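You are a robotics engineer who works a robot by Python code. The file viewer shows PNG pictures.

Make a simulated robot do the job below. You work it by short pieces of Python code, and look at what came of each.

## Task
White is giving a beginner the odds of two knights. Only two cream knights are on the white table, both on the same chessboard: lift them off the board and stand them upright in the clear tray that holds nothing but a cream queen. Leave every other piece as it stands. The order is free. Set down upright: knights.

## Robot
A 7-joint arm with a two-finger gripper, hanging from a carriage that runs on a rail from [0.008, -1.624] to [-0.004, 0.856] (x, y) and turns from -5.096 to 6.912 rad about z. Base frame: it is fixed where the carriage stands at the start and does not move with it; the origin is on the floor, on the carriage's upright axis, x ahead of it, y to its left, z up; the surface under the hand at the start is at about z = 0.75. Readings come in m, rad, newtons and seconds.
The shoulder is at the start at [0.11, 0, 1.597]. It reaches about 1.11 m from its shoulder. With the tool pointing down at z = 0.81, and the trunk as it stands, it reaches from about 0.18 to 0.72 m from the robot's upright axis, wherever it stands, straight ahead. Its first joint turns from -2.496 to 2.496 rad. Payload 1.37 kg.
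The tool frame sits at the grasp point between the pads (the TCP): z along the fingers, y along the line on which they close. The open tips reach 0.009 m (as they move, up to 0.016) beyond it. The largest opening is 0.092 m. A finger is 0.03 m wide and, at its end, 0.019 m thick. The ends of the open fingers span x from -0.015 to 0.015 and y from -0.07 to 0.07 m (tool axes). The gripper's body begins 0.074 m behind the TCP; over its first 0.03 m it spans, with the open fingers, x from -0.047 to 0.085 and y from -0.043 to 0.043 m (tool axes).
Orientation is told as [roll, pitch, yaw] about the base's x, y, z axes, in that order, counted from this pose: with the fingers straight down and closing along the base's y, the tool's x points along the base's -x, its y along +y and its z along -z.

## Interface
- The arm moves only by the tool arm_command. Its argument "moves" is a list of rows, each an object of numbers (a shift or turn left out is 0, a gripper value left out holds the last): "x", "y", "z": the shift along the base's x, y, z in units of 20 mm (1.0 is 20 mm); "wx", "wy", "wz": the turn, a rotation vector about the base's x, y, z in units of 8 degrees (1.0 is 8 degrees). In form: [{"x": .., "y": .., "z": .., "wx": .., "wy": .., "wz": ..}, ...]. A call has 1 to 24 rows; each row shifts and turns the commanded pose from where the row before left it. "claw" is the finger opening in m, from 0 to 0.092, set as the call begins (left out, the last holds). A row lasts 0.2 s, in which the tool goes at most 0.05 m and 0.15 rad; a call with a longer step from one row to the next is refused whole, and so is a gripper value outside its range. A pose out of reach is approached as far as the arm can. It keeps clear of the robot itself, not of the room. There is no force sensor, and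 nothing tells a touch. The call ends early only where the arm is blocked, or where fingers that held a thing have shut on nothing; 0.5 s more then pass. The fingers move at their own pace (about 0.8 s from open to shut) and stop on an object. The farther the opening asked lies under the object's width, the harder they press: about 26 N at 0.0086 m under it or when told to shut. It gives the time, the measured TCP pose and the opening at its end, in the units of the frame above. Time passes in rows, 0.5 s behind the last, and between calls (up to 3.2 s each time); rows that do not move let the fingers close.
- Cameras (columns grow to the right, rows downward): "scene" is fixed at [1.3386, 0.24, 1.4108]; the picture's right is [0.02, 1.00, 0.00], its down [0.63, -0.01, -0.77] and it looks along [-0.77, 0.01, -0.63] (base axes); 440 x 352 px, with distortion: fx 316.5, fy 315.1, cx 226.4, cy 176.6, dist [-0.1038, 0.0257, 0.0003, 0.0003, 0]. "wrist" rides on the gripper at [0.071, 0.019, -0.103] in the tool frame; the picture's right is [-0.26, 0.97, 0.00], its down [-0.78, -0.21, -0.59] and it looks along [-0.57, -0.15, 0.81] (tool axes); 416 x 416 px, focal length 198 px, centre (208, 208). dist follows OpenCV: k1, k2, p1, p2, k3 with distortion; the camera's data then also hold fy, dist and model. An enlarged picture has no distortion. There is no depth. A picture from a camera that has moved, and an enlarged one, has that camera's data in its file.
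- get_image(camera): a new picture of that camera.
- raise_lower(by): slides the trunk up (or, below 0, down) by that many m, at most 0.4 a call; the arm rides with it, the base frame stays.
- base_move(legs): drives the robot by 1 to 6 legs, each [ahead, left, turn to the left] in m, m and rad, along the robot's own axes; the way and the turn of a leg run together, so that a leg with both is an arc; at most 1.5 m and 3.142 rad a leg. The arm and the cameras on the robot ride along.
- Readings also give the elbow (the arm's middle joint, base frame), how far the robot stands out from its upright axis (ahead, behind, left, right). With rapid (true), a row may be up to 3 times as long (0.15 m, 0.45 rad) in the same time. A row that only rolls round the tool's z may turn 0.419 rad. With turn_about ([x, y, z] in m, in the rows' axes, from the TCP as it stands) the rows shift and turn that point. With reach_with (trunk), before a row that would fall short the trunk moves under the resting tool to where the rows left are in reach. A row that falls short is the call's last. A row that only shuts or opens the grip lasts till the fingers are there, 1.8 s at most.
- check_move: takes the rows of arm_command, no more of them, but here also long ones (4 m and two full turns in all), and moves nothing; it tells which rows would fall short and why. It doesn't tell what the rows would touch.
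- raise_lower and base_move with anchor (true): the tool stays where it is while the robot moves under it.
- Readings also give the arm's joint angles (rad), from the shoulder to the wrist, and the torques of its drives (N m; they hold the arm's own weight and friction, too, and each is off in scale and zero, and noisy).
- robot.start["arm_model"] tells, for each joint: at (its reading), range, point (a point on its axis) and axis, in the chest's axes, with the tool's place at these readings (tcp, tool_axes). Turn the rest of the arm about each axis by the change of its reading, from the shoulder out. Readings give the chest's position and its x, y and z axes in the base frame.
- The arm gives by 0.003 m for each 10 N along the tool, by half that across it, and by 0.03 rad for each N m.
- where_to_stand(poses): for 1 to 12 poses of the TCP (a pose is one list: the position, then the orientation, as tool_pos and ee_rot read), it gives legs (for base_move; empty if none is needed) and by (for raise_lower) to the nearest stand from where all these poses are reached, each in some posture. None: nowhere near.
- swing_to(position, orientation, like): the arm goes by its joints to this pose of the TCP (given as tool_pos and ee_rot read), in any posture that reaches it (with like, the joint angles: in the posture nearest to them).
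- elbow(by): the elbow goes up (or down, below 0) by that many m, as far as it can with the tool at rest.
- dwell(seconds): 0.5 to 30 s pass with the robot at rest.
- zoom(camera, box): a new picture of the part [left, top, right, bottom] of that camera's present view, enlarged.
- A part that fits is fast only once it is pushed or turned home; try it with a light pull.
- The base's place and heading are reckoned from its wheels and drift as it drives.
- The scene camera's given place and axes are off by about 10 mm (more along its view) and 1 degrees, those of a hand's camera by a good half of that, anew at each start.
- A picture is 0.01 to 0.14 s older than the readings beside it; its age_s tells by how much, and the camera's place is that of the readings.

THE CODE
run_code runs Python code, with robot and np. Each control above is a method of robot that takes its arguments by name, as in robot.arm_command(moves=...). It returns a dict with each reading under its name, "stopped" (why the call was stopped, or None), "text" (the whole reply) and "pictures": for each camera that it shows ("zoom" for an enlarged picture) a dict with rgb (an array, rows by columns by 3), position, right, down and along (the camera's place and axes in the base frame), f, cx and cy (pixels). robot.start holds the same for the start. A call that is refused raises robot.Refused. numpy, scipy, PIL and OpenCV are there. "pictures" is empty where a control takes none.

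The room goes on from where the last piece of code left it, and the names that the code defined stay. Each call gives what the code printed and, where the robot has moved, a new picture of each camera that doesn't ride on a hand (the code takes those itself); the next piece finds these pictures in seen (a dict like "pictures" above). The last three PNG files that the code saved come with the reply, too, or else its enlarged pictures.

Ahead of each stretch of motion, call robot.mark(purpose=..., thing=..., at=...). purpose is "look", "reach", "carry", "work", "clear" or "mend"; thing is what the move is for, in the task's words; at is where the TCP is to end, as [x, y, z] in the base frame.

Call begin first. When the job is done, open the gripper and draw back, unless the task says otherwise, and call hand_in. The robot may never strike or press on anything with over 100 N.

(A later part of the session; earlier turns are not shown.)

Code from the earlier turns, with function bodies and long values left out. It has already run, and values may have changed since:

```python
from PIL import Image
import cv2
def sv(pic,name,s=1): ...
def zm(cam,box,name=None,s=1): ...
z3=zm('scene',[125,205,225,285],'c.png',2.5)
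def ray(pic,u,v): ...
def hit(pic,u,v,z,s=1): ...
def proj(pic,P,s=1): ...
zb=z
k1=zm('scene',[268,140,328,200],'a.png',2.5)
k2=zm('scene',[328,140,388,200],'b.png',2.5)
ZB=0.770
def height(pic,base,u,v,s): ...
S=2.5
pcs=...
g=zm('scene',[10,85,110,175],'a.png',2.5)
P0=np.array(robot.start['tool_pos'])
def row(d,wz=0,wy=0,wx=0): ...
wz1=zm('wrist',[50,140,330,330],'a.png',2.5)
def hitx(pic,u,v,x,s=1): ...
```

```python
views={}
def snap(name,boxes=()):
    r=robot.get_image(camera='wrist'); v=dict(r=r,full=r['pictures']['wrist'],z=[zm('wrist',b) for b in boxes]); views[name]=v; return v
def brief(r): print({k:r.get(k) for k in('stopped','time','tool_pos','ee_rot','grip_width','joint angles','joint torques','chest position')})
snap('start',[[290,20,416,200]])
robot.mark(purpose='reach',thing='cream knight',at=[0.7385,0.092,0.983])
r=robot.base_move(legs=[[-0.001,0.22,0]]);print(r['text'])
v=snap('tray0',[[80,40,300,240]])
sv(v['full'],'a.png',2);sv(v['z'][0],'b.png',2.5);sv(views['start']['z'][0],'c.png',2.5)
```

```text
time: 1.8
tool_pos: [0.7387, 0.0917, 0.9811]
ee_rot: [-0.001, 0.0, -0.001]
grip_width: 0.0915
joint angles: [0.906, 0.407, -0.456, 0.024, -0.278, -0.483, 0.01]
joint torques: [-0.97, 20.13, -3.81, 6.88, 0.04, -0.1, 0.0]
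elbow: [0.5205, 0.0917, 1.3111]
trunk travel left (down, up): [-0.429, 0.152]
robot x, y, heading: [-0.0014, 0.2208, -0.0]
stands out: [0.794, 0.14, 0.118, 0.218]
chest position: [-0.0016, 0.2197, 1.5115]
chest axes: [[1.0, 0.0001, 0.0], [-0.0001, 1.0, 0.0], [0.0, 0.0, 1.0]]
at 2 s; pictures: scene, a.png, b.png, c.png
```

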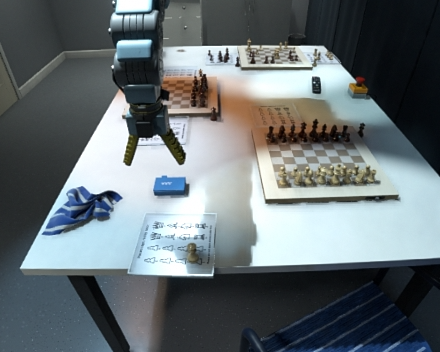

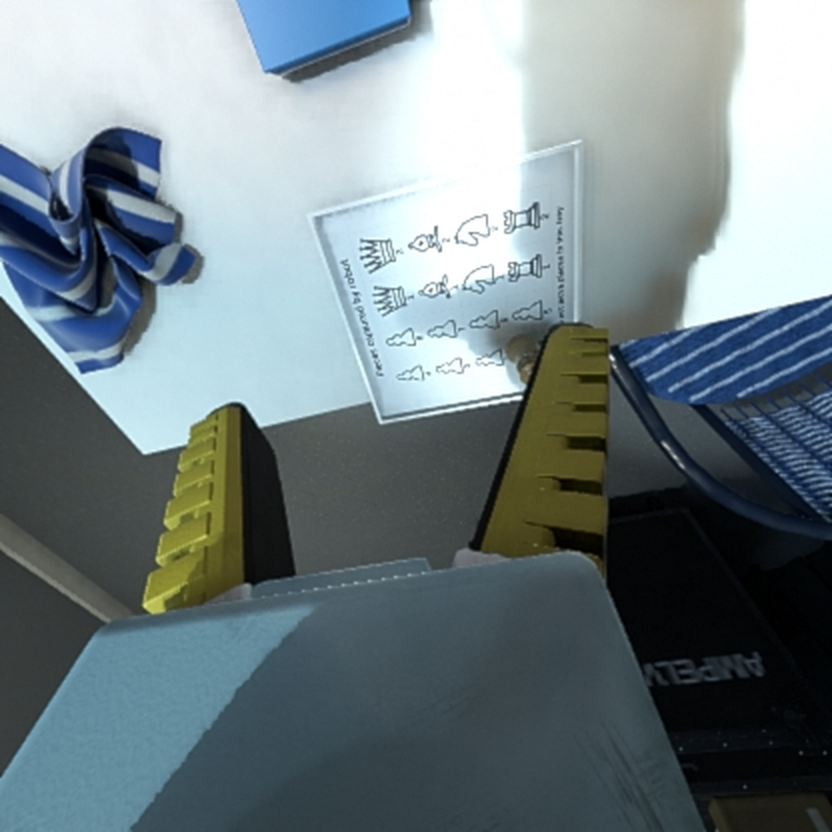

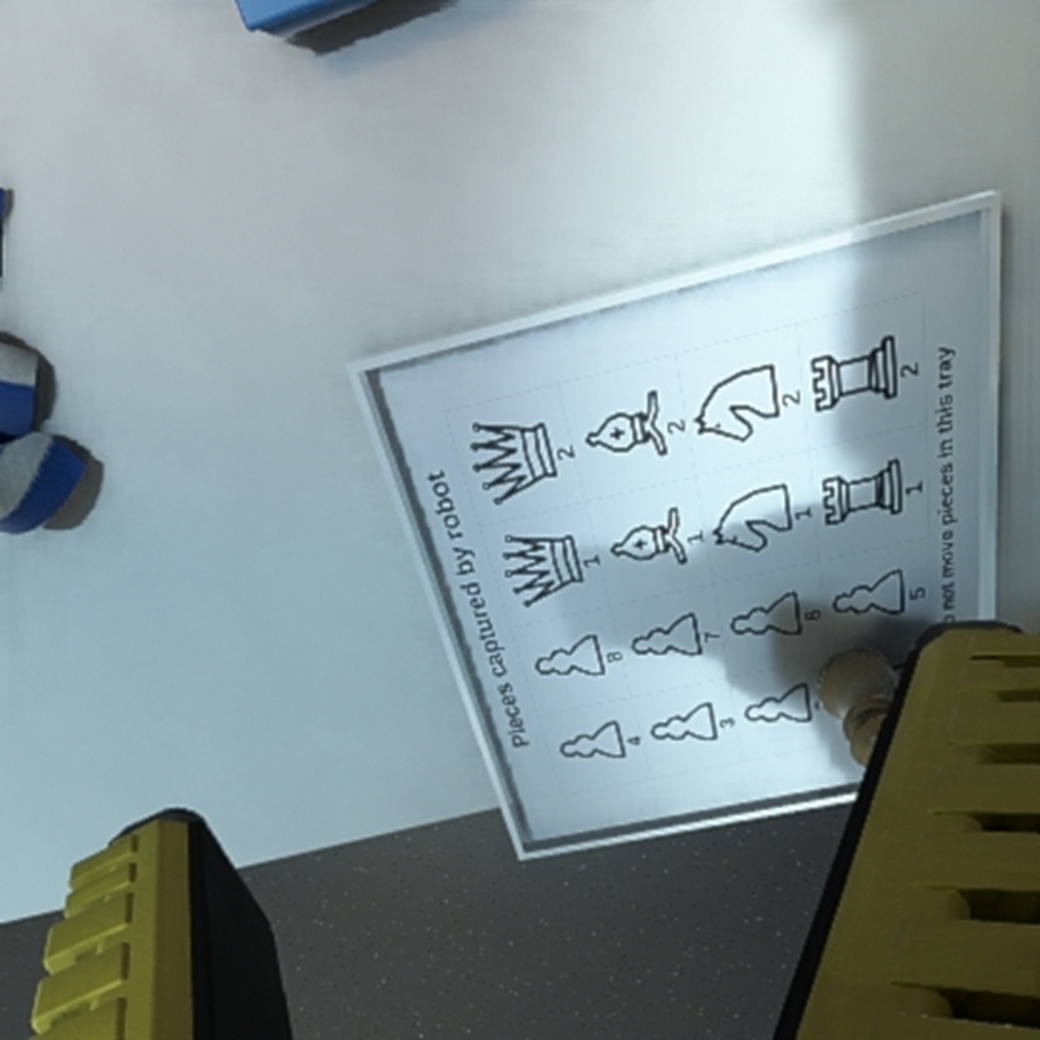

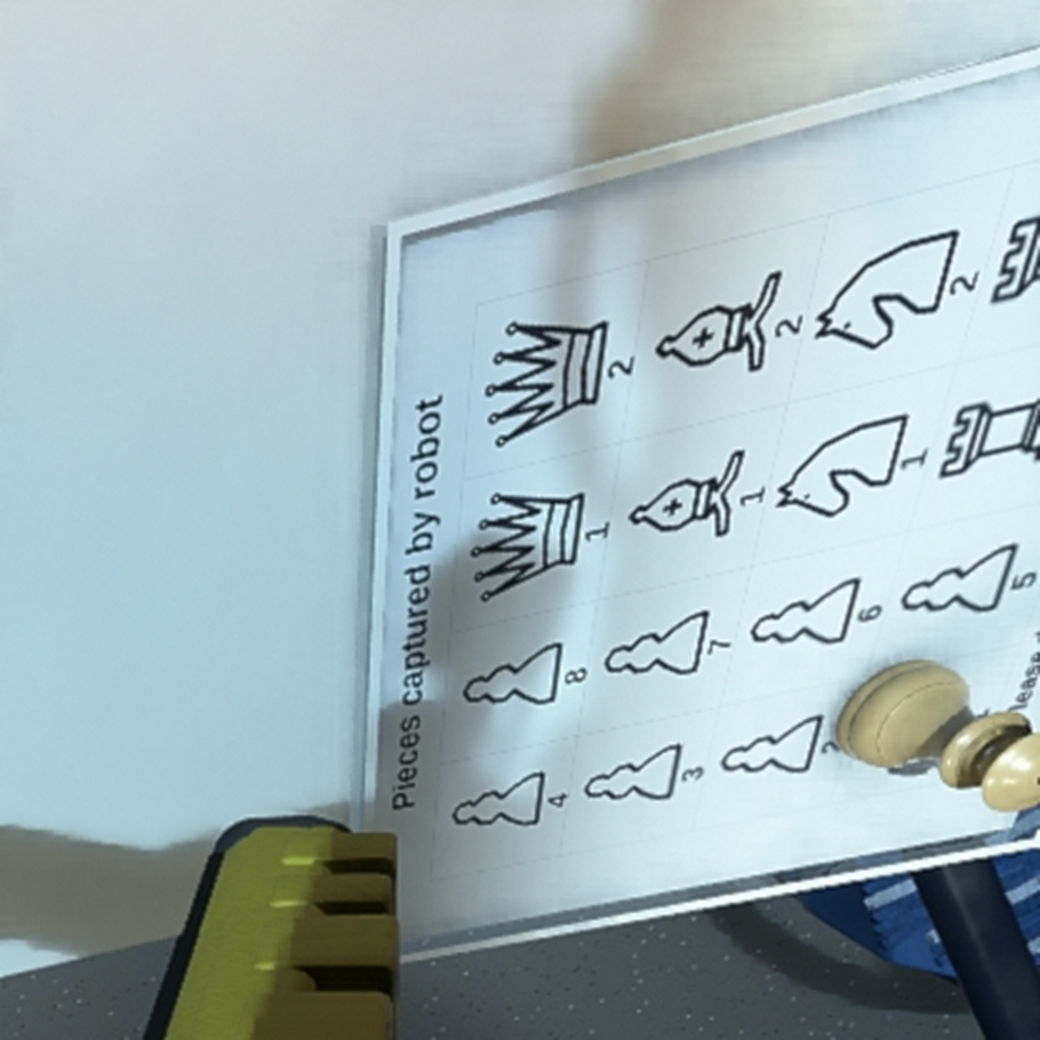

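```python
def tri(obs):
    A=np.zeros((3,3));b=np.zeros(3);rs=[]
    for pic,(u,v),s in obs:
        o,d=ray(pic,(u+.5)/s-.5,(v+.5)/s-.5);M=np.eye(3)-np.outer(d,d);A+=M;b+=M@o;rs.append((o,M))
    P=np.linalg.solve(A,b);return P,[round(np.linalg.norm(M@(P-o))*1000,1) for o,M in rs]
A=views['start']['z'][0];B=views['tray0']['z'][0]
tp={'B2':((703,338),(616,434),(518,221)),'B1':((672,507),(640,544),(494,339)),'N2':((957,232),(775,366),(733,197)),'N1':((906,417),(787,485),(716,313)),
'P4':((543,772),(619,721),(344,569)),'P8':((561,645),(597,636),(376,436)),'P5':((1016,546),(901,570),(856,442))}
for n,(a,b,c) in tp.items():
    P,e=tri([(A,a,2.5),(B,b,2.5)]);print(n,P,e,hit(z3,*c,P[2],2.5),hit(z3,*c,0.753,2.5))
g2=zm('scene',[110,95,200,175],'a.png',2.5)
print(proj(g2,r['tool_pos'],2.5))
for n in views: print(n,{k:v for k,v in views[n]['r'].items() if k in('tool_pos','ee_rot')},views[n]['full']['position'],views[n]['z'][0]['position'])
```

```text
B2 [0.7426 0.0944 0.746 ] [np.float64(0.2), np.float64(0.2)] [0.743  0.0948 0.746 ] [0.7493 0.0963 0.753 ]
B1 [0.7816 0.0931 0.7452] [np.float64(0.4), np.float64(0.4)] [0.7819 0.0933 0.7452] [0.7885 0.095  0.753 ]
N2 [0.736  0.1499 0.745 ] [np.float64(0.0), np.float64(0.0)] [0.7346 0.1506 0.745 ] [0.7418 0.1517 0.753 ]
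N1 [0.7748 0.1479 0.7456] [np.float64(0.4), np.float64(0.4)] [0.7747 0.1491 0.7456] [0.7809 0.1501 0.753 ]
P4 [0.8512 0.0669 0.7433] [np.float64(0.5), np.float64(0.5)] [0.8501 0.0659 0.7433] [0.8572 0.0684 0.753 ]
P8 [0.8123 0.0683 0.7441] [np.float64(0.4), np.float64(0.4)] [0.8113 0.0677 0.7441] [0.8183 0.07   0.753 ]
P5 [0.8157 0.1836 0.7473] [np.float64(0.6), np.float64(0.6)] [0.8175 0.1867 0.7473] [0.822  0.1872 0.753 ]
[599.5675 677.3837]
start {} [ 0.6698 -0.1087  1.0855] [ 0.6698 -0.1087  1.0855]
tray0 {} [0.6691 0.1106 1.0843] [0.6691 0.1106 1.0843]
at 2 s; pictures: a.png
```

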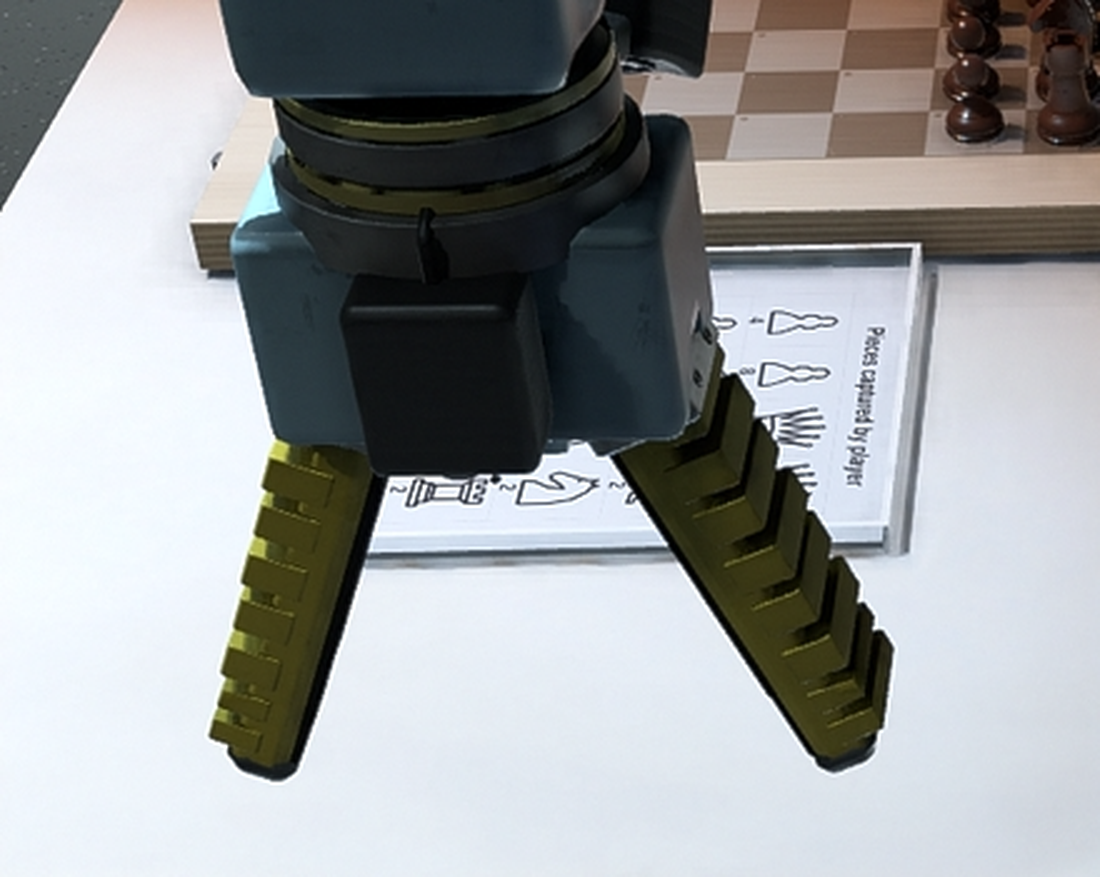

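```python
views['start']['pose']=(robot.start['tool_pos'],robot.start['ee_rot']);views['tray0']['pose']=(r['tool_pos'],r['ee_rot'])
robot.mark(purpose='reach',thing='cream knight',at=[0.7387,0.092,0.843])
r=robot.raise_lower(by=-0.138);brief(r)
v=snap('tray1',[[60,60,360,300]]);v['pose']=(r['tool_pos'],r['ee_rot'])
sv(v['z'][0],'a.png',2.5)
g3=zm('scene',[125,150,215,230],'b.png',2.5)
cur=np.array(r['tool_pos'])
for P in ([0.76,0.16,0.785],[0.76,0.10,0.785],[0.60,0.68,0.80],[0.605,0.476,0.80],[0.605,0.476,0.87]):
    print(P,robot.check_move(moves=[row(np.array(P)-cur)])['text'])
```

```text
{'stopped': None, 'time': 4.1, 'tool_pos': [0.7385, 0.0936, 0.845], 'ee_rot': [-0.001, 0.0, -0.001], 'grip_width': 0.0915, 'joint angles': [0.906, 0.408, -0.457, 0.023, -0.274, -0.483, 0.012], 'joint torques': [-1.05, 20.08, -3.45, 7.19, -0.02, -0.12, 0.02], 'chest position': [-0.0009, 0.2194, 1.3726]}
[0.76, 0.16, 0.785] every row is in reach
[0.76, 0.1, 0.785] every row is in reach
[0.6, 0.68, 0.8] every row is in reach
[0.605, 0.476, 0.8] every row is in reach
[0.605, 0.476, 0.87] every row is in reach
at 4 s; pictures: scene, a.png, b.png
```

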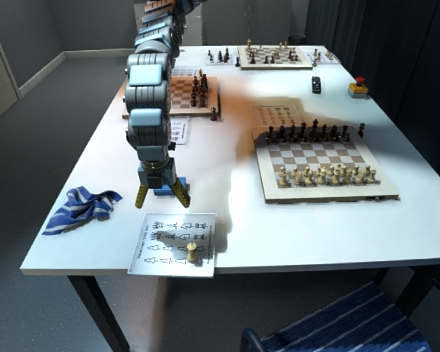

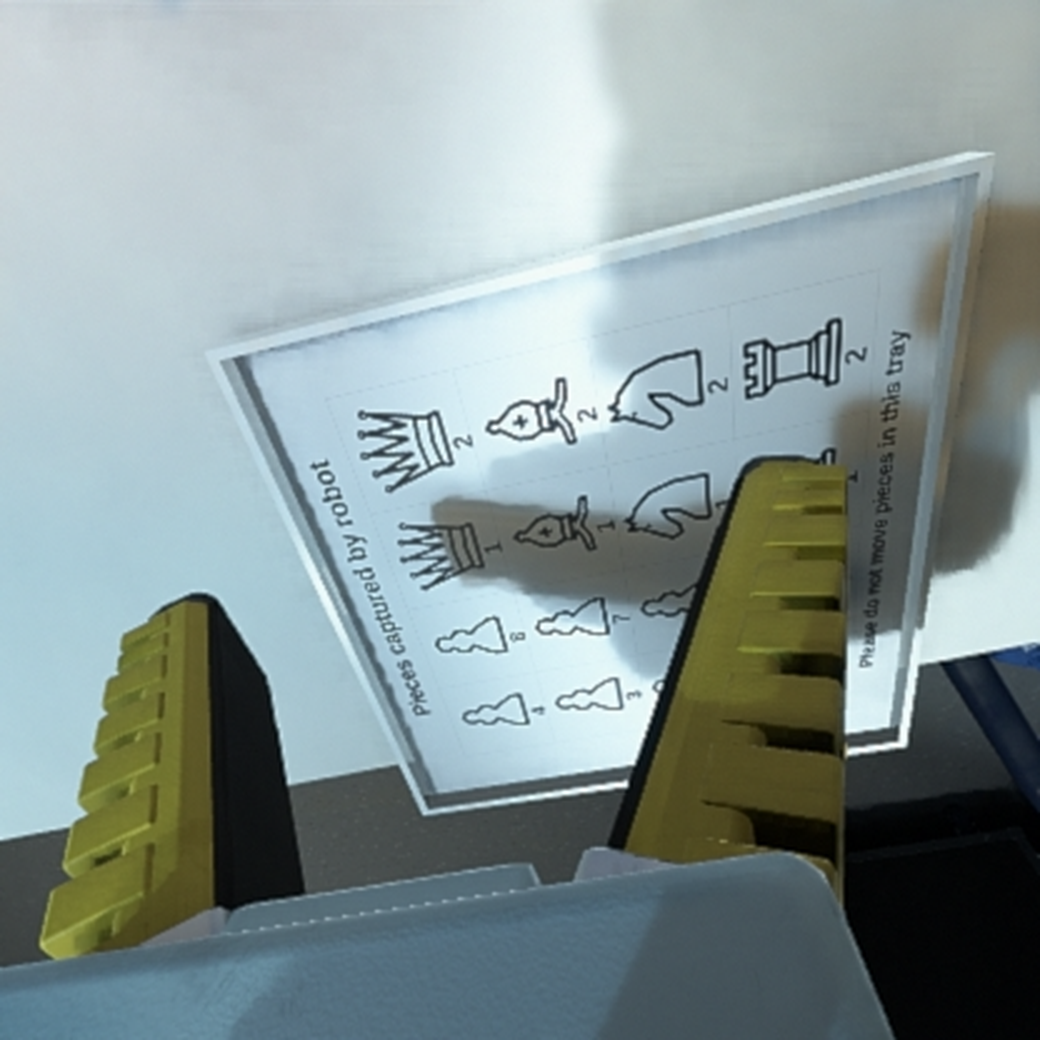

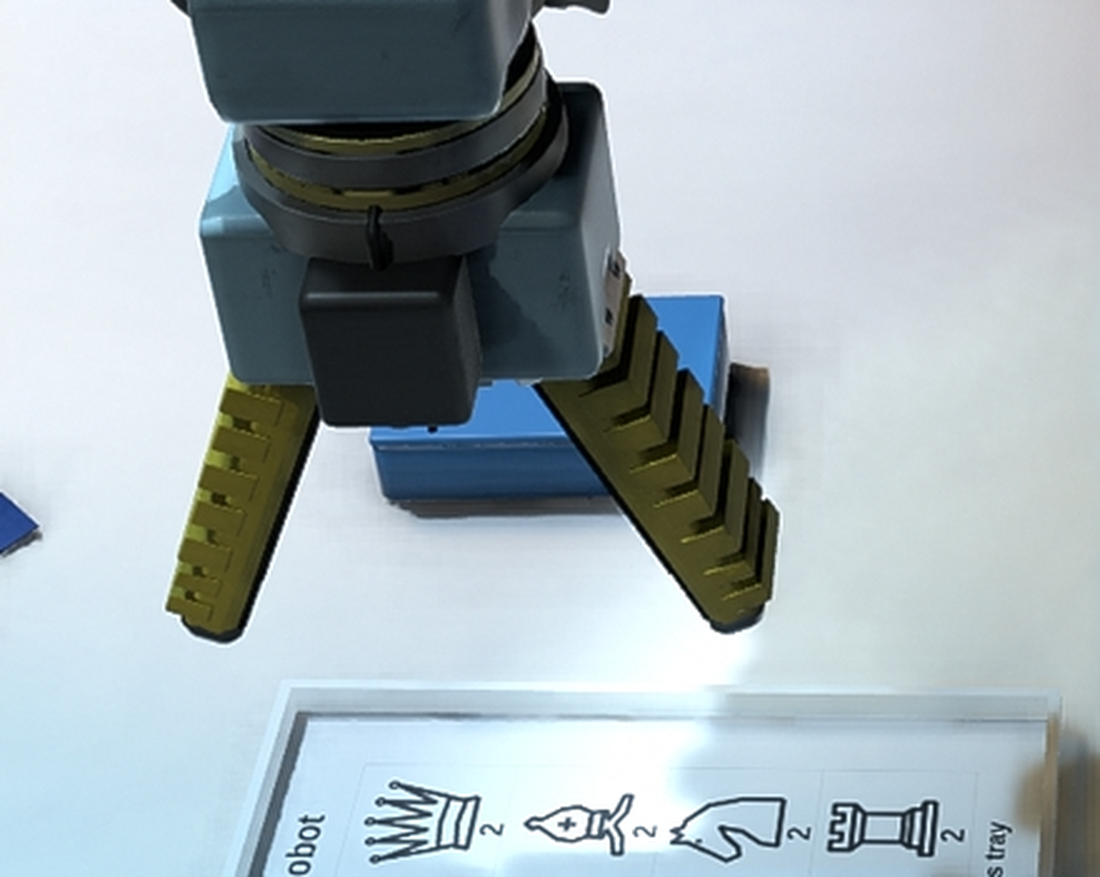

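```python
from scipy.spatial.transform import Rotation as Rot
from scipy.interpolate import PchipInterpolator
cmd=dict(p=np.array([0.739,0.0925,0.8445]),R=Rot.identity())
def path(way,n,ease=True,rnd=0.03):
    pts=[cmd['p']]+[np.array(w,float) for w in way]
    dense=[pts[0]]
    for i in range(1,len(pts)-1):
        a,b,c=pts[i-1],pts[i],pts[i+1]
        ra=min(rnd,0.45*np.linalg.norm(b-a));rc=min(rnd*2,0.45*np.linalg.norm(c-b))
        p0=b+(a-b)/np.linalg.norm(a-b)*ra;p2=b+(c-b)/np.linalg.norm(c-b)*rc
        for t in np.linspace(0,1,20): dense.append((1-t)**2*p0+2*t*(1-t)*b+t*t*p2)
    dense.append(pts[-1]);dense=np.array(dense)
    s=np.r_[0,np.cumsum(np.linalg.norm(np.diff(dense,axis=0),axis=1))]
    t=np.linspace(0,1,n+1);u=(0.5-0.5*np.cos(np.pi*t)) if ease else t
    return np.array([np.interp(u*s[-1],s,dense[:,k]) for k in range(3)]).T,u
def go(way,n,rpy=None,claw=None,rot_span=(0,1),dry=False,**kw):
    Q,u=path(way,n,**kw)
    R1=cmd['R'] if rpy is None else Rot.from_euler('xyz',rpy,degrees=True)
    rv=np.degrees((R1*cmd['R'].inv()).as_rotvec())
    w=np.clip((u-rot_span[0])/(rot_span[1]-rot_span[0]),0,1)
    rows=[]
    for i in range(n):
        dr=rv*(w[i+1]-w[i]);rows.append({k:float(x) for k,x in row(Q[i+1]-Q[i],wx=dr[0],wy=dr[1],wz=dr[2]).items()})
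    t=robot.check_move(moves=rows)['text']
    if dry or not t.startswith('every'):
        print('CHECK',t);print(Q);return None
    a=dict(moves=rows)
    if claw is not None:a['claw']=claw
    r=robot.arm_command(**a);cmd['p']=Q[-1];cmd['R']=R1;brief(r);print('cmd',cmd['p']);return r
robot.mark(purpose='reach',thing='cream knight',at=[0.607,0.474,0.862])
r=go([[0.607,0.474,0.862]],14,claw=0.022)
if r:
    v=snap('b1h',[[80,40,330,290],[150,110,270,230]]);v['pose']=(r['tool_pos'],r['ee_rot']);v['cmd']=cmd['p'].copy()
    v['s']=zm('scene',[262,125,342,200],'c.png',2.5)
    sv(v['z'][0],'a.png',2.5);sv(v['z'][1],'b.png',2.5)
```

```text
{'stopped': None, 'time': 9.0, 'tool_pos': [0.6072, 0.4725, 0.8622], 'ee_rot': [-0.001, -0.002, -0.001], 'grip_width': 0.0234, 'joint angles': [0.091, 0.175, -0.541, 0.321, -0.965, -0.648, 0.183], 'joint torques': [-0.79, 16.95, -8.03, 4.12, 0.12, -0.19, 0.05], 'chest position': [-0.0019, 0.2195, 1.374]}
cmd [0.607 0.474 0.862]
at 9 s; pictures: scene, c.png, a.png, b.png
```

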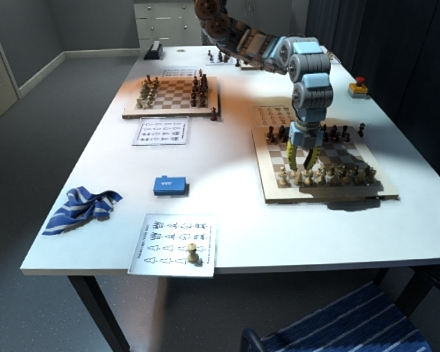

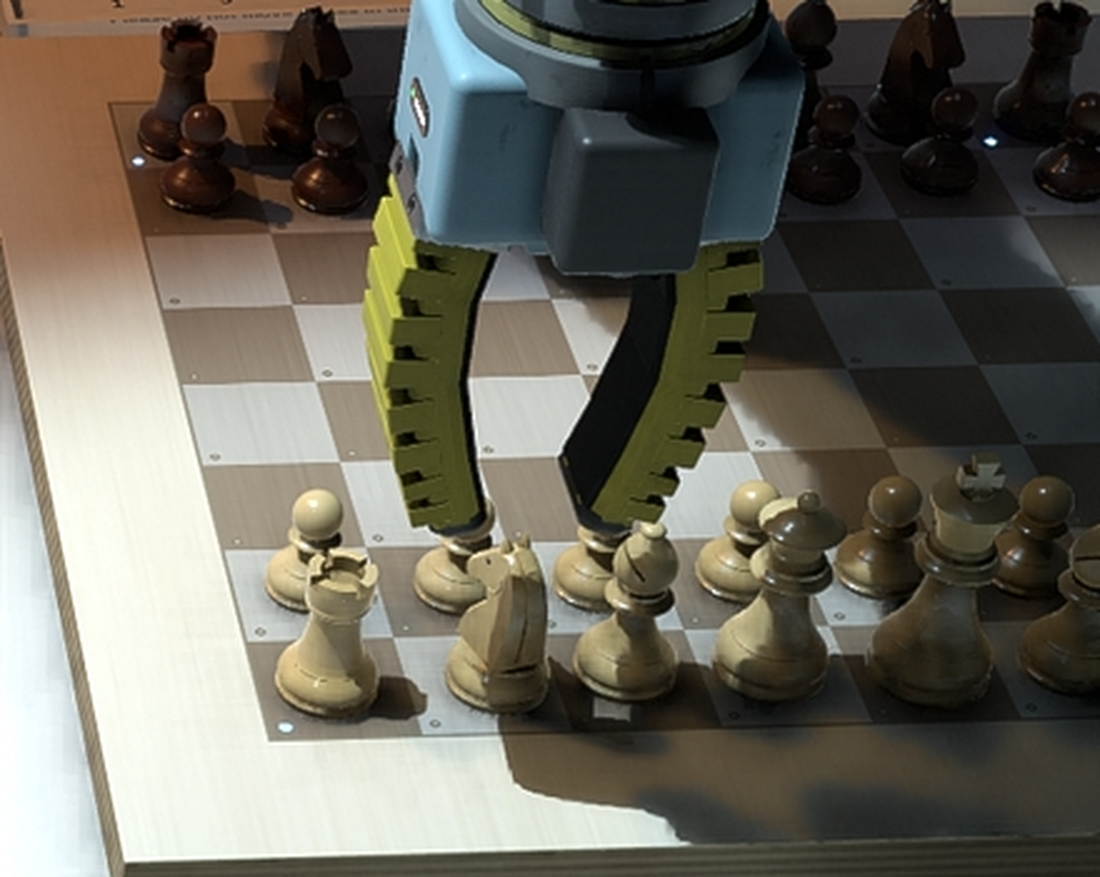

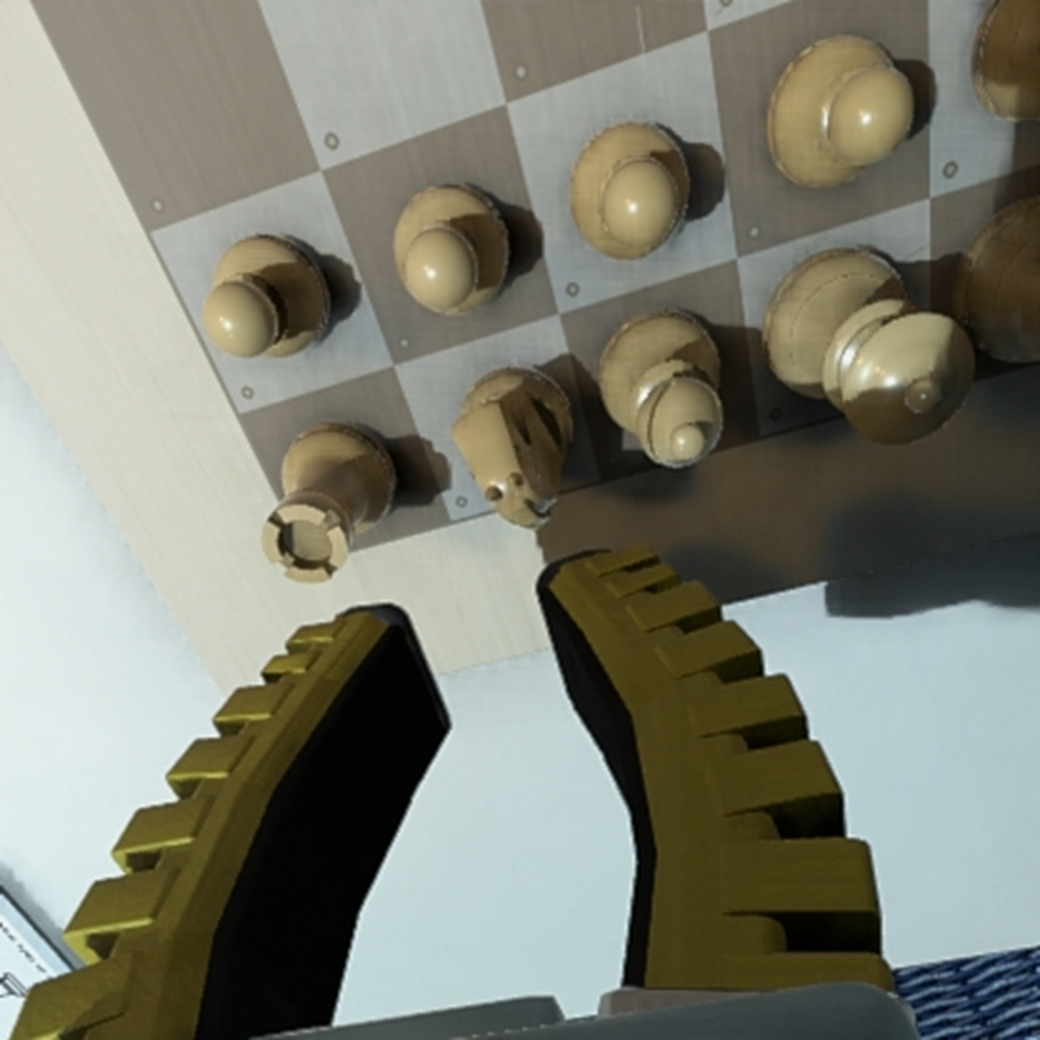

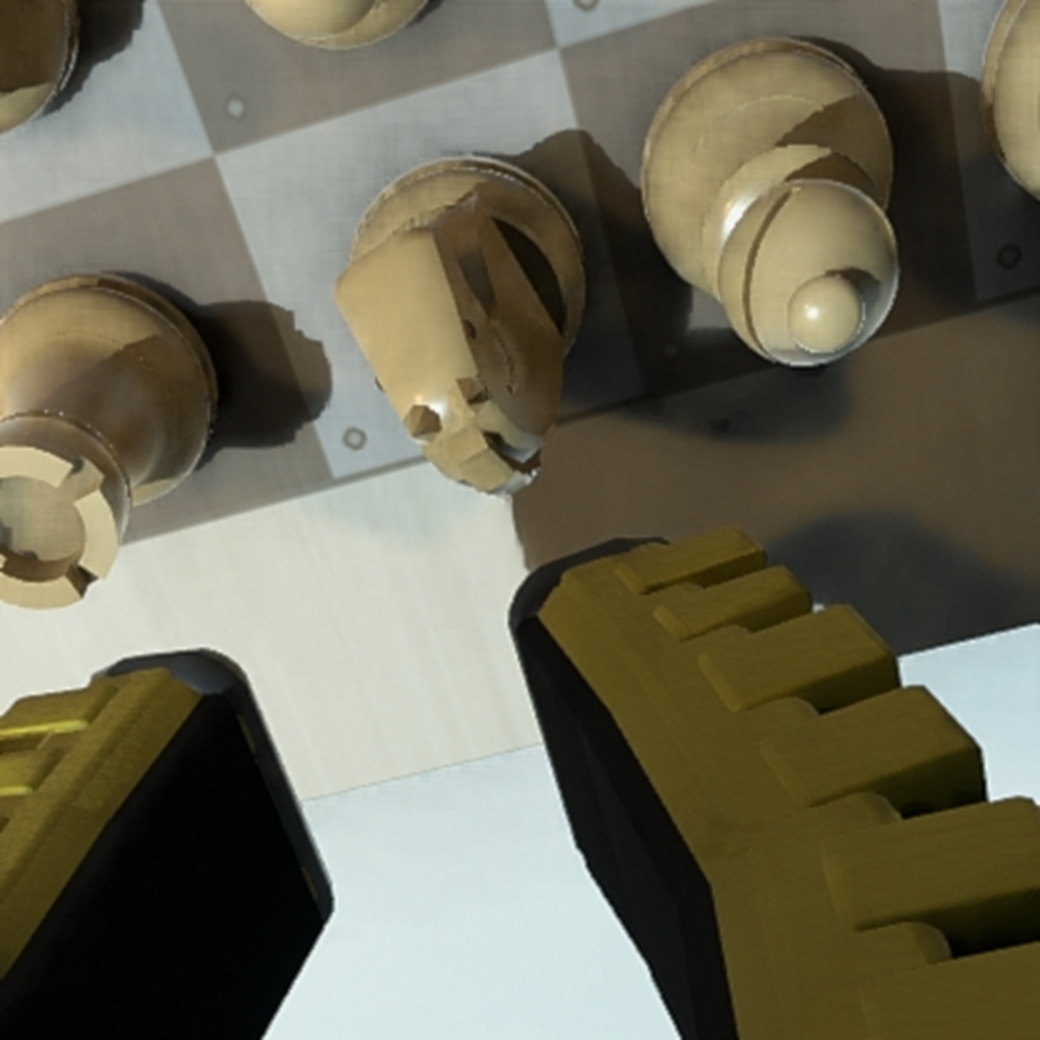

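```python
v=views['b1h']
v['zl']=zm('wrist',[125,170,195,240],'a.png',2.5)
v['zr']=zm('wrist',[200,155,270,225],'b.png',2.5)
v['s2']=zm('scene',[280,145,325,190],'c.png',3)
print(v['s2']['f'],v['zl']['f'])
```

```text
2429.4 1175.8
at 9 s; pictures: a.png, b.png, c.png
```

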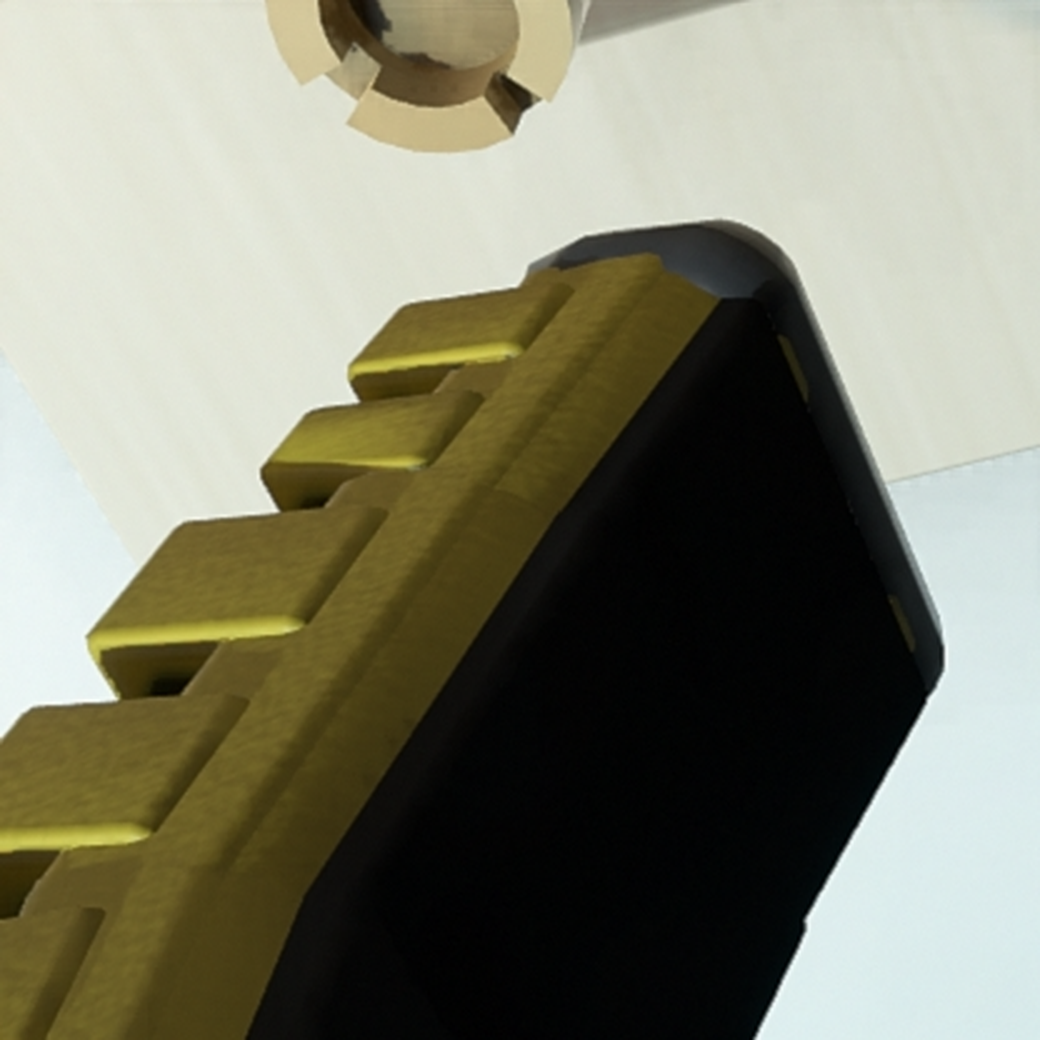

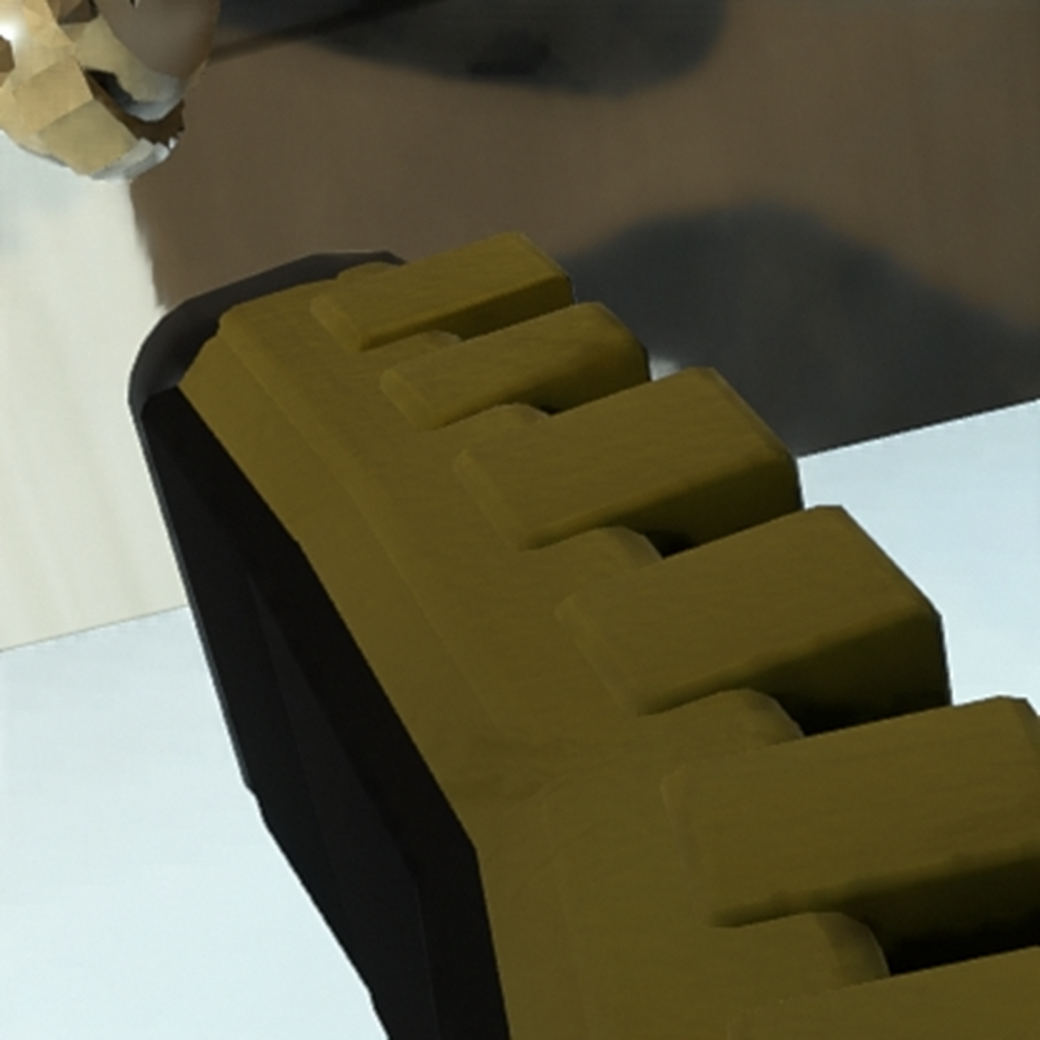

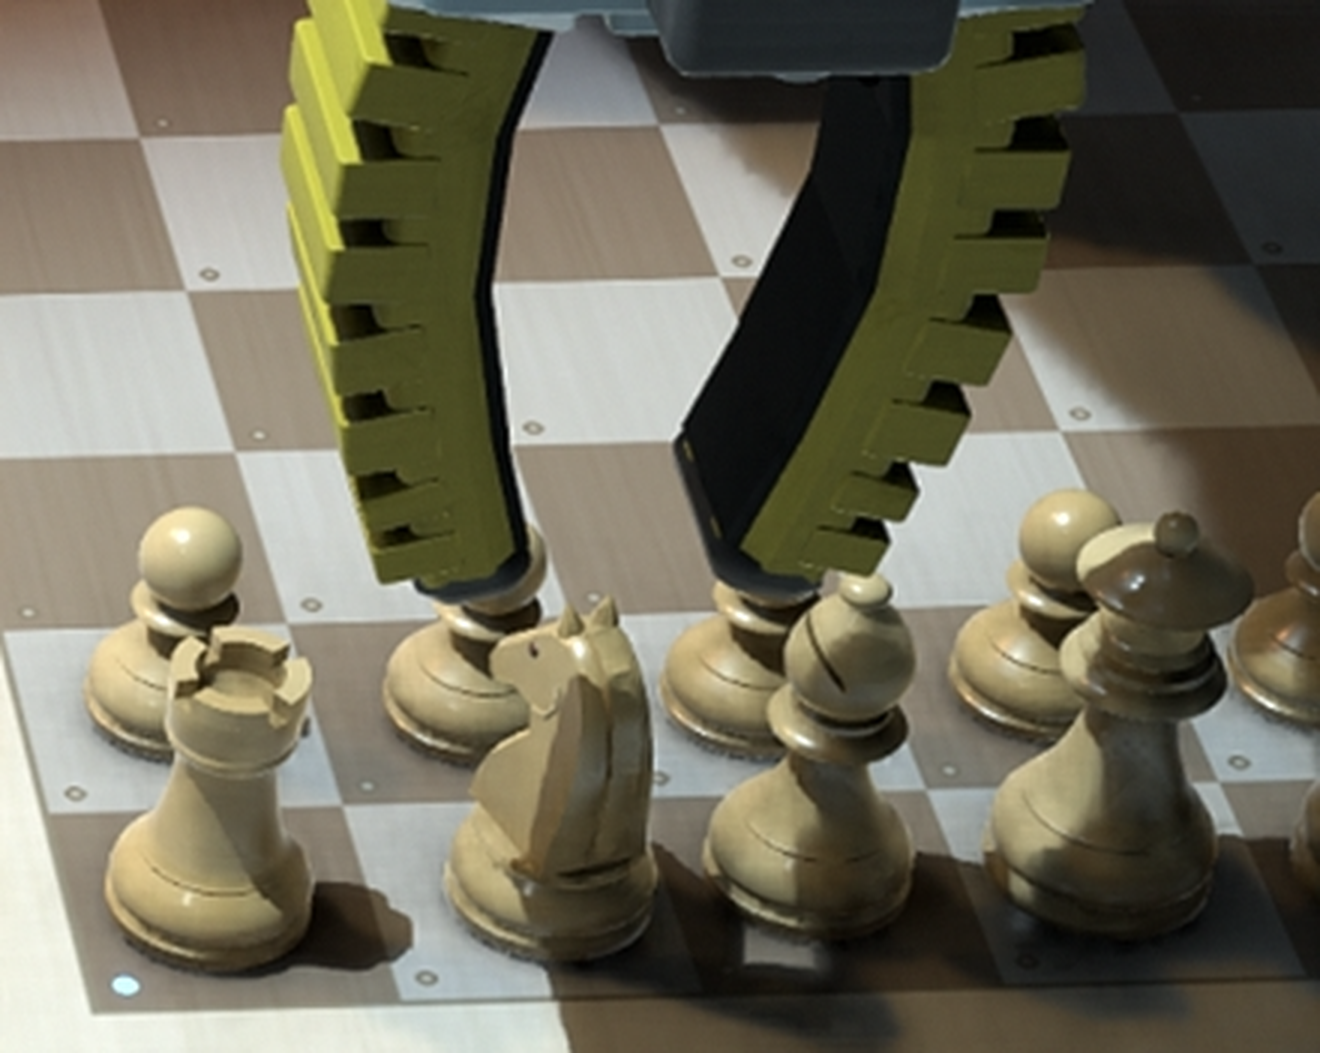

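```python
from scipy.optimize import least_squares
v=views['b1h']
OBS=[] # (pic,scale,uv,camkind,viewname,pointspec,sigma_mm)
def add(pic,s,kind,vn,d,sig=0.3):
    for k,uv in d.items(): OBS.append((pic,s,uv,kind,vn,k,sig))
b_=lambda d:{('b',)+k:x for k,x in d.items()}
add(v['s2'],3,'s',None,b_({(0,0):(92,1013),(1,0):(403,1002),(0,1):(49,814),(1,1):(343,806),(0,2):(5,631),(1,3):(236,451),(1,4):(188,291),(1,5):(142,139),(3,4):(722,277),(3,5):(661,126),(4,3):(1061,430),(3,1):(924,790),(4,1):(1217,781),(5,4):(1255,266)}))
add(k2,2.5,'s',None,b_({(8,0):(868,660),(6,0):(497,670),(8,3):(650,328),(7,3):(482,334),(7,4):(424,236),(8,4):(585,232),(6,4):(262,240),(6,5):(213,147),(7,5):(369,143)}))
add(zb,2,'s',None,b_({(0,8):(104,211)}),1)
add(v['z'][0],2.5,'w','b1h',b_({(0,2):(151,233),(1,2):(321,171),(2,2):(506,104),(3,2):(708,31),(0,1):(238,413),(1,1):(393,366),(2,1):(558,314),(3,1):(737,259),(4,1):(931,198),(1,0):(452,521)}))
for n,(a,b,c) in tp.items():
    add(A,2.5,'w','start',{('t',n):a},.5);add(B,2.5,'w','tray0',{('t',n):b},.5);add(z3,2.5,'s',None,{('t',n):c},.5)
add(views['tray1']['z'][0],2.5,'w','tray1',{('t',k):x for k,x in dict(B2=(521,422),B1=(546,531),N2=(698,351),N1=(708,475),P4=(522,693),P8=(499,617)).items()},.4)
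f_=lambda sx,sy,d:{('f',k,sx,sy):x for k,x in d.items()}
add(v['zl'],2.5,'w','b1h',f_(-1,-1,dict(r1t=(406,304),r1r=(348,373),r2t=(311,410),r2r=(260,470),r3t=(183,522),r3r=(86,640),r4t=(28,708))))
add(v['zr'],2.5,'w','b1h',f_(-1,1,dict(r1t=(524,232),r1r=(568,274),r2t=(603,302),r2r=(645,345),r3t=(712,367),r3r=(795,455),r4t=(840,505),r4r=(940,612))))
add(v['s2'],3,'s','b1h',f_(1,-1,dict(r1t=(381,584),r1r=(373,549),r2t=(366,531),r2r=(359,501),r3t=(351,474),r3r=(345,425),r4t=(337,395),r4r=(333,343))))
add(v['s2'],3,'s','b1h',f_(1,1,dict(r1t=(872,574),r1r=(889,541),r2t=(902,521),r2r=(919,490),r3t=(945,465),r3r=(971,416),r4t=(988,385),r4r=(1012,332))))
for pic,vn,L,Rr in((g,'start',(337,809),(820,803)),(g2,'tray0',(280,781),(832,772)),(g3,'tray1',(226,643),(725,634))):
    add(pic,2.5,'s',vn,{('o','tip',1,-1):L,('o','tip',1,1):Rr},1.0)
PAR={'sc':(np.zeros(6),np.r_[[.012]*3,[.0175]*3]),'wc':(np.zeros(6),np.r_[[.006]*3,[.01]*3]),'board':(np.array([.618,.41,.77,0.03,.0405]),np.array([1,1,1,1,1.])),'tz':(np.array([.75]),np.array([1.])),'fw':(np.array([.015]),np.array([.0005])),'otip':(np.array([.012,.052,-.008]),np.array([.003,.003,.002]))}
for n in tp: PAR['t'+n]=(hit(z3,*tp[n][2],.75,2.5)[:2],np.ones(2))
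for n in 'r1t r1r r2t r2r r3t r3r r4t r4r'.split(): PAR['f'+n]=(np.array([.03,0.]),np.ones(2))
def addview(n): PAR['v'+n]=(np.zeros(6),np.r_[[.001]*3,[.0015]*3]);PAR['c'+n]=(np.zeros(3),np.array([.0003]*3))
for n in views: addview(n)
CT=np.array([-0.071,0.019,0.103])
for n in views: 
    p_,e_=views[n]['pose'];print(n,Rot.from_euler('xyz',e_).inv().apply(views[n]['full']['position']-p_),views[n]['full']['position'])
```

```text
start [-0.0687  0.0192  0.1024] [ 0.6698 -0.1087  1.0855]
tray0 [-0.0696  0.0187  0.1032] [0.6691 0.1106 1.0843]
tray1 [-0.0695  0.0176  0.1032] [0.669  0.1114 0.9482]
b1h [-0.0695  0.0195  0.1012] [0.5375 0.4922 0.9632]
at 9 s; pictures: none, as the robot has not moved
```

```python
def Rpic(p): return np.array([p['right'],p['down'],p['along']]).T
RW=Rot.from_euler('xyz',views['start']['pose'][1]).inv().as_matrix()@Rpic(views['start']['full'])
def unpack(x):
    o={};i=0
    for k,(a,s) in PAR.items(): o[k]=x[i:i+len(a)];i+=len(a)
    return o
def toolpose(X,vn):
    f=views[vn]['full'];R0=Rpic(f)@np.linalg.inv(RW)
    p=0.5*(np.array(views[vn]['pose'][0])+f['position']-R0@CT)
    d=X.get('v'+vn,np.zeros(6))
    return p+d[:3],Rot.from_rotvec(d[3:]).as_matrix()@R0
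def fix(X,pic,kind,vn=None):
    if kind=='s': o=pic['position']+X['sc'][:3];R=Rot.from_rotvec(X['sc'][3:]).as_matrix()@Rpic(pic)
    else:
        p,Rt=toolpose(X,vn);o=p+Rt@(CT+X['wc'][:3]);R=Rt@Rot.from_rotvec(X['wc'][3:]).as_matrix()@RW
    return dict(position=o,right=R[:,0],down=R[:,1],along=R[:,2],f=pic['f'],cx=pic['cx'],cy=pic['cy'],rgb=pic['rgb'])
def bpt(X,i,j):
    b=X['board'];c,s=np.cos(b[3]),np.sin(b[3]);lx,ly=-j*b[4],i*b[4]
    return np.array([b[0]+c*lx-s*ly,b[1]+s*lx+c*ly,b[2]])
def pt(X,k,vn):
    if k[0]=='b': return bpt(X,k[1],k[2])
    if k[0]=='t': return np.r_[X['t'+k[1]],X['tz']]
    p,R=toolpose(X,vn)
    if k[0]=='f': return p+R@np.array([k[2]*X['fw'][0],k[3]*X['f'+k[1]][0],X['f'+k[1]][1]])
    if k[0]=='o': return p+R@(X['otip']*[k[2],k[3],1])
def res(x,raw=False):
    X=unpack(x);out=[]
    for pic,s,uv,kind,vn,k,sig in OBS:
        c=fix(X,pic,kind,vn);P=pt(X,k,vn);dep=(P-c['position'])@c['along']
        out+=list((proj(c,P)-np.array(uv)/s)/c['f']*dep*1000/(1 if raw else sig))
    if raw: return np.array(out).reshape(-1,2)
    for k,(a,s) in PAR.items(): out+=list((X[k]-a)/s)
    return np.array(out)
def solve():
    global X
    x0=np.concatenate([a for a,s in PAR.values()]);so=least_squares(res,x0,x_scale=0.001,loss='soft_l1',f_scale=2)
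    X=unpack(so.x);sd=unpack(np.sqrt(np.diag(np.linalg.inv(so.jac.T@so.jac))))
    e=res(so.x,True);print('rms',np.sqrt((e**2).mean()))
    for o,ee in zip(OBS,e):
        if np.linalg.norm(ee)>0.9: print('  out',o[3:6],ee)
    return sd
sd=solve()
for k in X:
    if k[0]!='c': print(k,X[k],sd[k] if k in('sc','wc','board','tz','fr1t') else '')
print(toolpose(X,'b1h'))
W=fix(X,v['z'][1],'w','b1h');W0=fix(X,v['z'][0],'w','b1h');S2=fix(X,v['s2'],'s')
def T(*obs):
    P,e=tri(obs);return P,float(max(e))
for n,a,b in (('earL',(424,422),(570,603)),('earR',(472,390),(611,595)),('bishop knob',(826,313),(865,585)),('bishop head',(808,274),(850,657))):
    print(n,T((W,a,2.5),(S2,b,3)))
for n,a,b in (('rook top',(304,542),(241,665)),('pawn b',(440,268),(493,557)),('pawn a',(239,318),(190,558)),('queen knob',(922,395),(1176,534))):
    print(n,T((W0,a,2.5),(S2,b,3)))
```

```text
rms 0.21616796406457928
  out ('s', None, ('b', 0, 0)) [ 0.7555 -0.5525]
  out ('s', None, ('b', 0, 8)) [-0.013   0.9511]
sc [-0.009   0.0039 -0.0054 -0.0042  0.0047 -0.0073] [0.0019 0.0018 0.0026 0.0009 0.0012 0.0023]
wc [-0.0037  0.01    0.0096 -0.009   0.0058 -0.0011] [0.0007 0.0004 0.0025 0.0021 0.0038 0.002 ]
board [0.6128 0.4161 0.7728 0.0144 0.04  ] [0.001  0.0009 0.0026 0.0023 0.0001]
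tz [0.7518] [0.0026]
fw [0.0146] 
otip [ 0.0152  0.0585 -0.0087] 
tB2 [0.7369 0.1021] 
tB1 [0.776  0.1005] 
tN2 [0.7301 0.1572] 
tN1 [0.7693 0.1556] 
tP4 [0.8449 0.0737] 
tP8 [0.8063 0.0753] 
tP5 [0.8108 0.1921] 
fr1t [ 0.0304 -0.0104] [0.0002 0.0026]
fr1r [ 0.0319 -0.0051] 
fr2t [ 0.033  -0.0021] 
fr2r [0.0343 0.0025] 
fr3t [0.0365 0.0064] 
fr3r [0.0384 0.014 ] 
fr4t [0.0396 0.0185] 
fr4r [0.0412 0.0264] 
vstart [ 0.0002  0.0002 -0.0001 -0.0001 -0.0001  0.0003] 
vtray0 [-0.0003  0.0003  0.0005 -0.0001 -0.0002 -0.0003] 
vtray1 [-0.     -0.0003 -0.0001 -0.0001  0.0001 -0.0002] 
vb1h [ 0.0001 -0.0001 -0.0002  0.0004 -0.0001  0.0001] 
(array([0.6079, 0.4725, 0.861 ]), array([[ 0.9999,  0.0031, -0.0004],
       [-0.0031,  1.    ,  0.0008],
       [ 0.0004, -0.0008,  1.    ]]))
earL (array([0.5899, 0.4766, 0.8213]), 0.5)
earR (array([0.5882, 0.482 , 0.8213]), 0.2)
bishop knob (array([0.5891, 0.5145, 0.8229]), 0.0)
bishop head (array([0.5894, 0.5144, 0.8112]), 0.0)
rook top (array([0.5923, 0.4338, 0.8139]), 0.1)
pawn b (array([0.5524, 0.4764, 0.8   ]), 0.2)
pawn a (array([0.5504, 0.4354, 0.7992]), 0.1)
queen knob (array([0.5889, 0.5534, 0.8302]), 0.2)
at 9 s; pictures: none, as the robot has not moved
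```

```python
def rect(c,O,U,V,w,h,ppm=12,grid=5):
    us=(np.arange(int(w*ppm))/ppm-w/2)/1000;vs=(np.arange(int(h*ppm))/ppm-h/2)/1000
    P=np.array(O)+us[None,:,None]*np.array(U)+vs[:,None,None]*np.array(V)
    q=P-c['position'];zc=q@c['along']
    mx=(q@c['right']/zc*c['f']+c['cx']-.5).astype(np.float32);my=(q@c['down']/zc*c['f']+c['cy']-.5).astype(np.float32)
    im=cv2.remap(np.asarray(c['rgb']).astype(np.uint8),mx,my,cv2.INTER_CUBIC);ov=im.copy()
    for a in range(-100,101,grid):
        col=(255,0,0) if a==0 else (0,255,255)
        x=int((a+w/2)*ppm);y=int((a+h/2)*ppm)
        cv2.line(ov,(x,0),(x,im.shape[0]),col,1);cv2.line(ov,(0,y),(im.shape[1],y),col,1)
        cv2.putText(ov,str(a),(x+2,12),0,.4,(255,0,0),1);cv2.putText(ov,str(a),(2,y-2),0,.4,(255,0,0),1)
    return cv2.addWeighted(im,.5,ov,.5,0)
v['zk']=zm('wrist',[170,115,240,185],'c.png',2.5);WK=fix(X,v['zk'],'w','b1h')
ims=[rect(WK,[0.592,0.480,z],[0,1,0],[1,0,0],40,40) for z in (0.776,0.809,0.817)]
Image.fromarray(np.hstack(ims)).save('a.png')
print('snoutL',T((W,(336,288),2.5),(S2,(492,655),3)))
zg=zm('scene',[340,155,380,195]);SG=fix(X,zg,'s');sv(zg,'b.png',3)
```

```text
snoutL (array([0.5805, 0.47  , 0.8055]), 0.2)
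at 9 s; pictures: c.png, a.png, b.png
```

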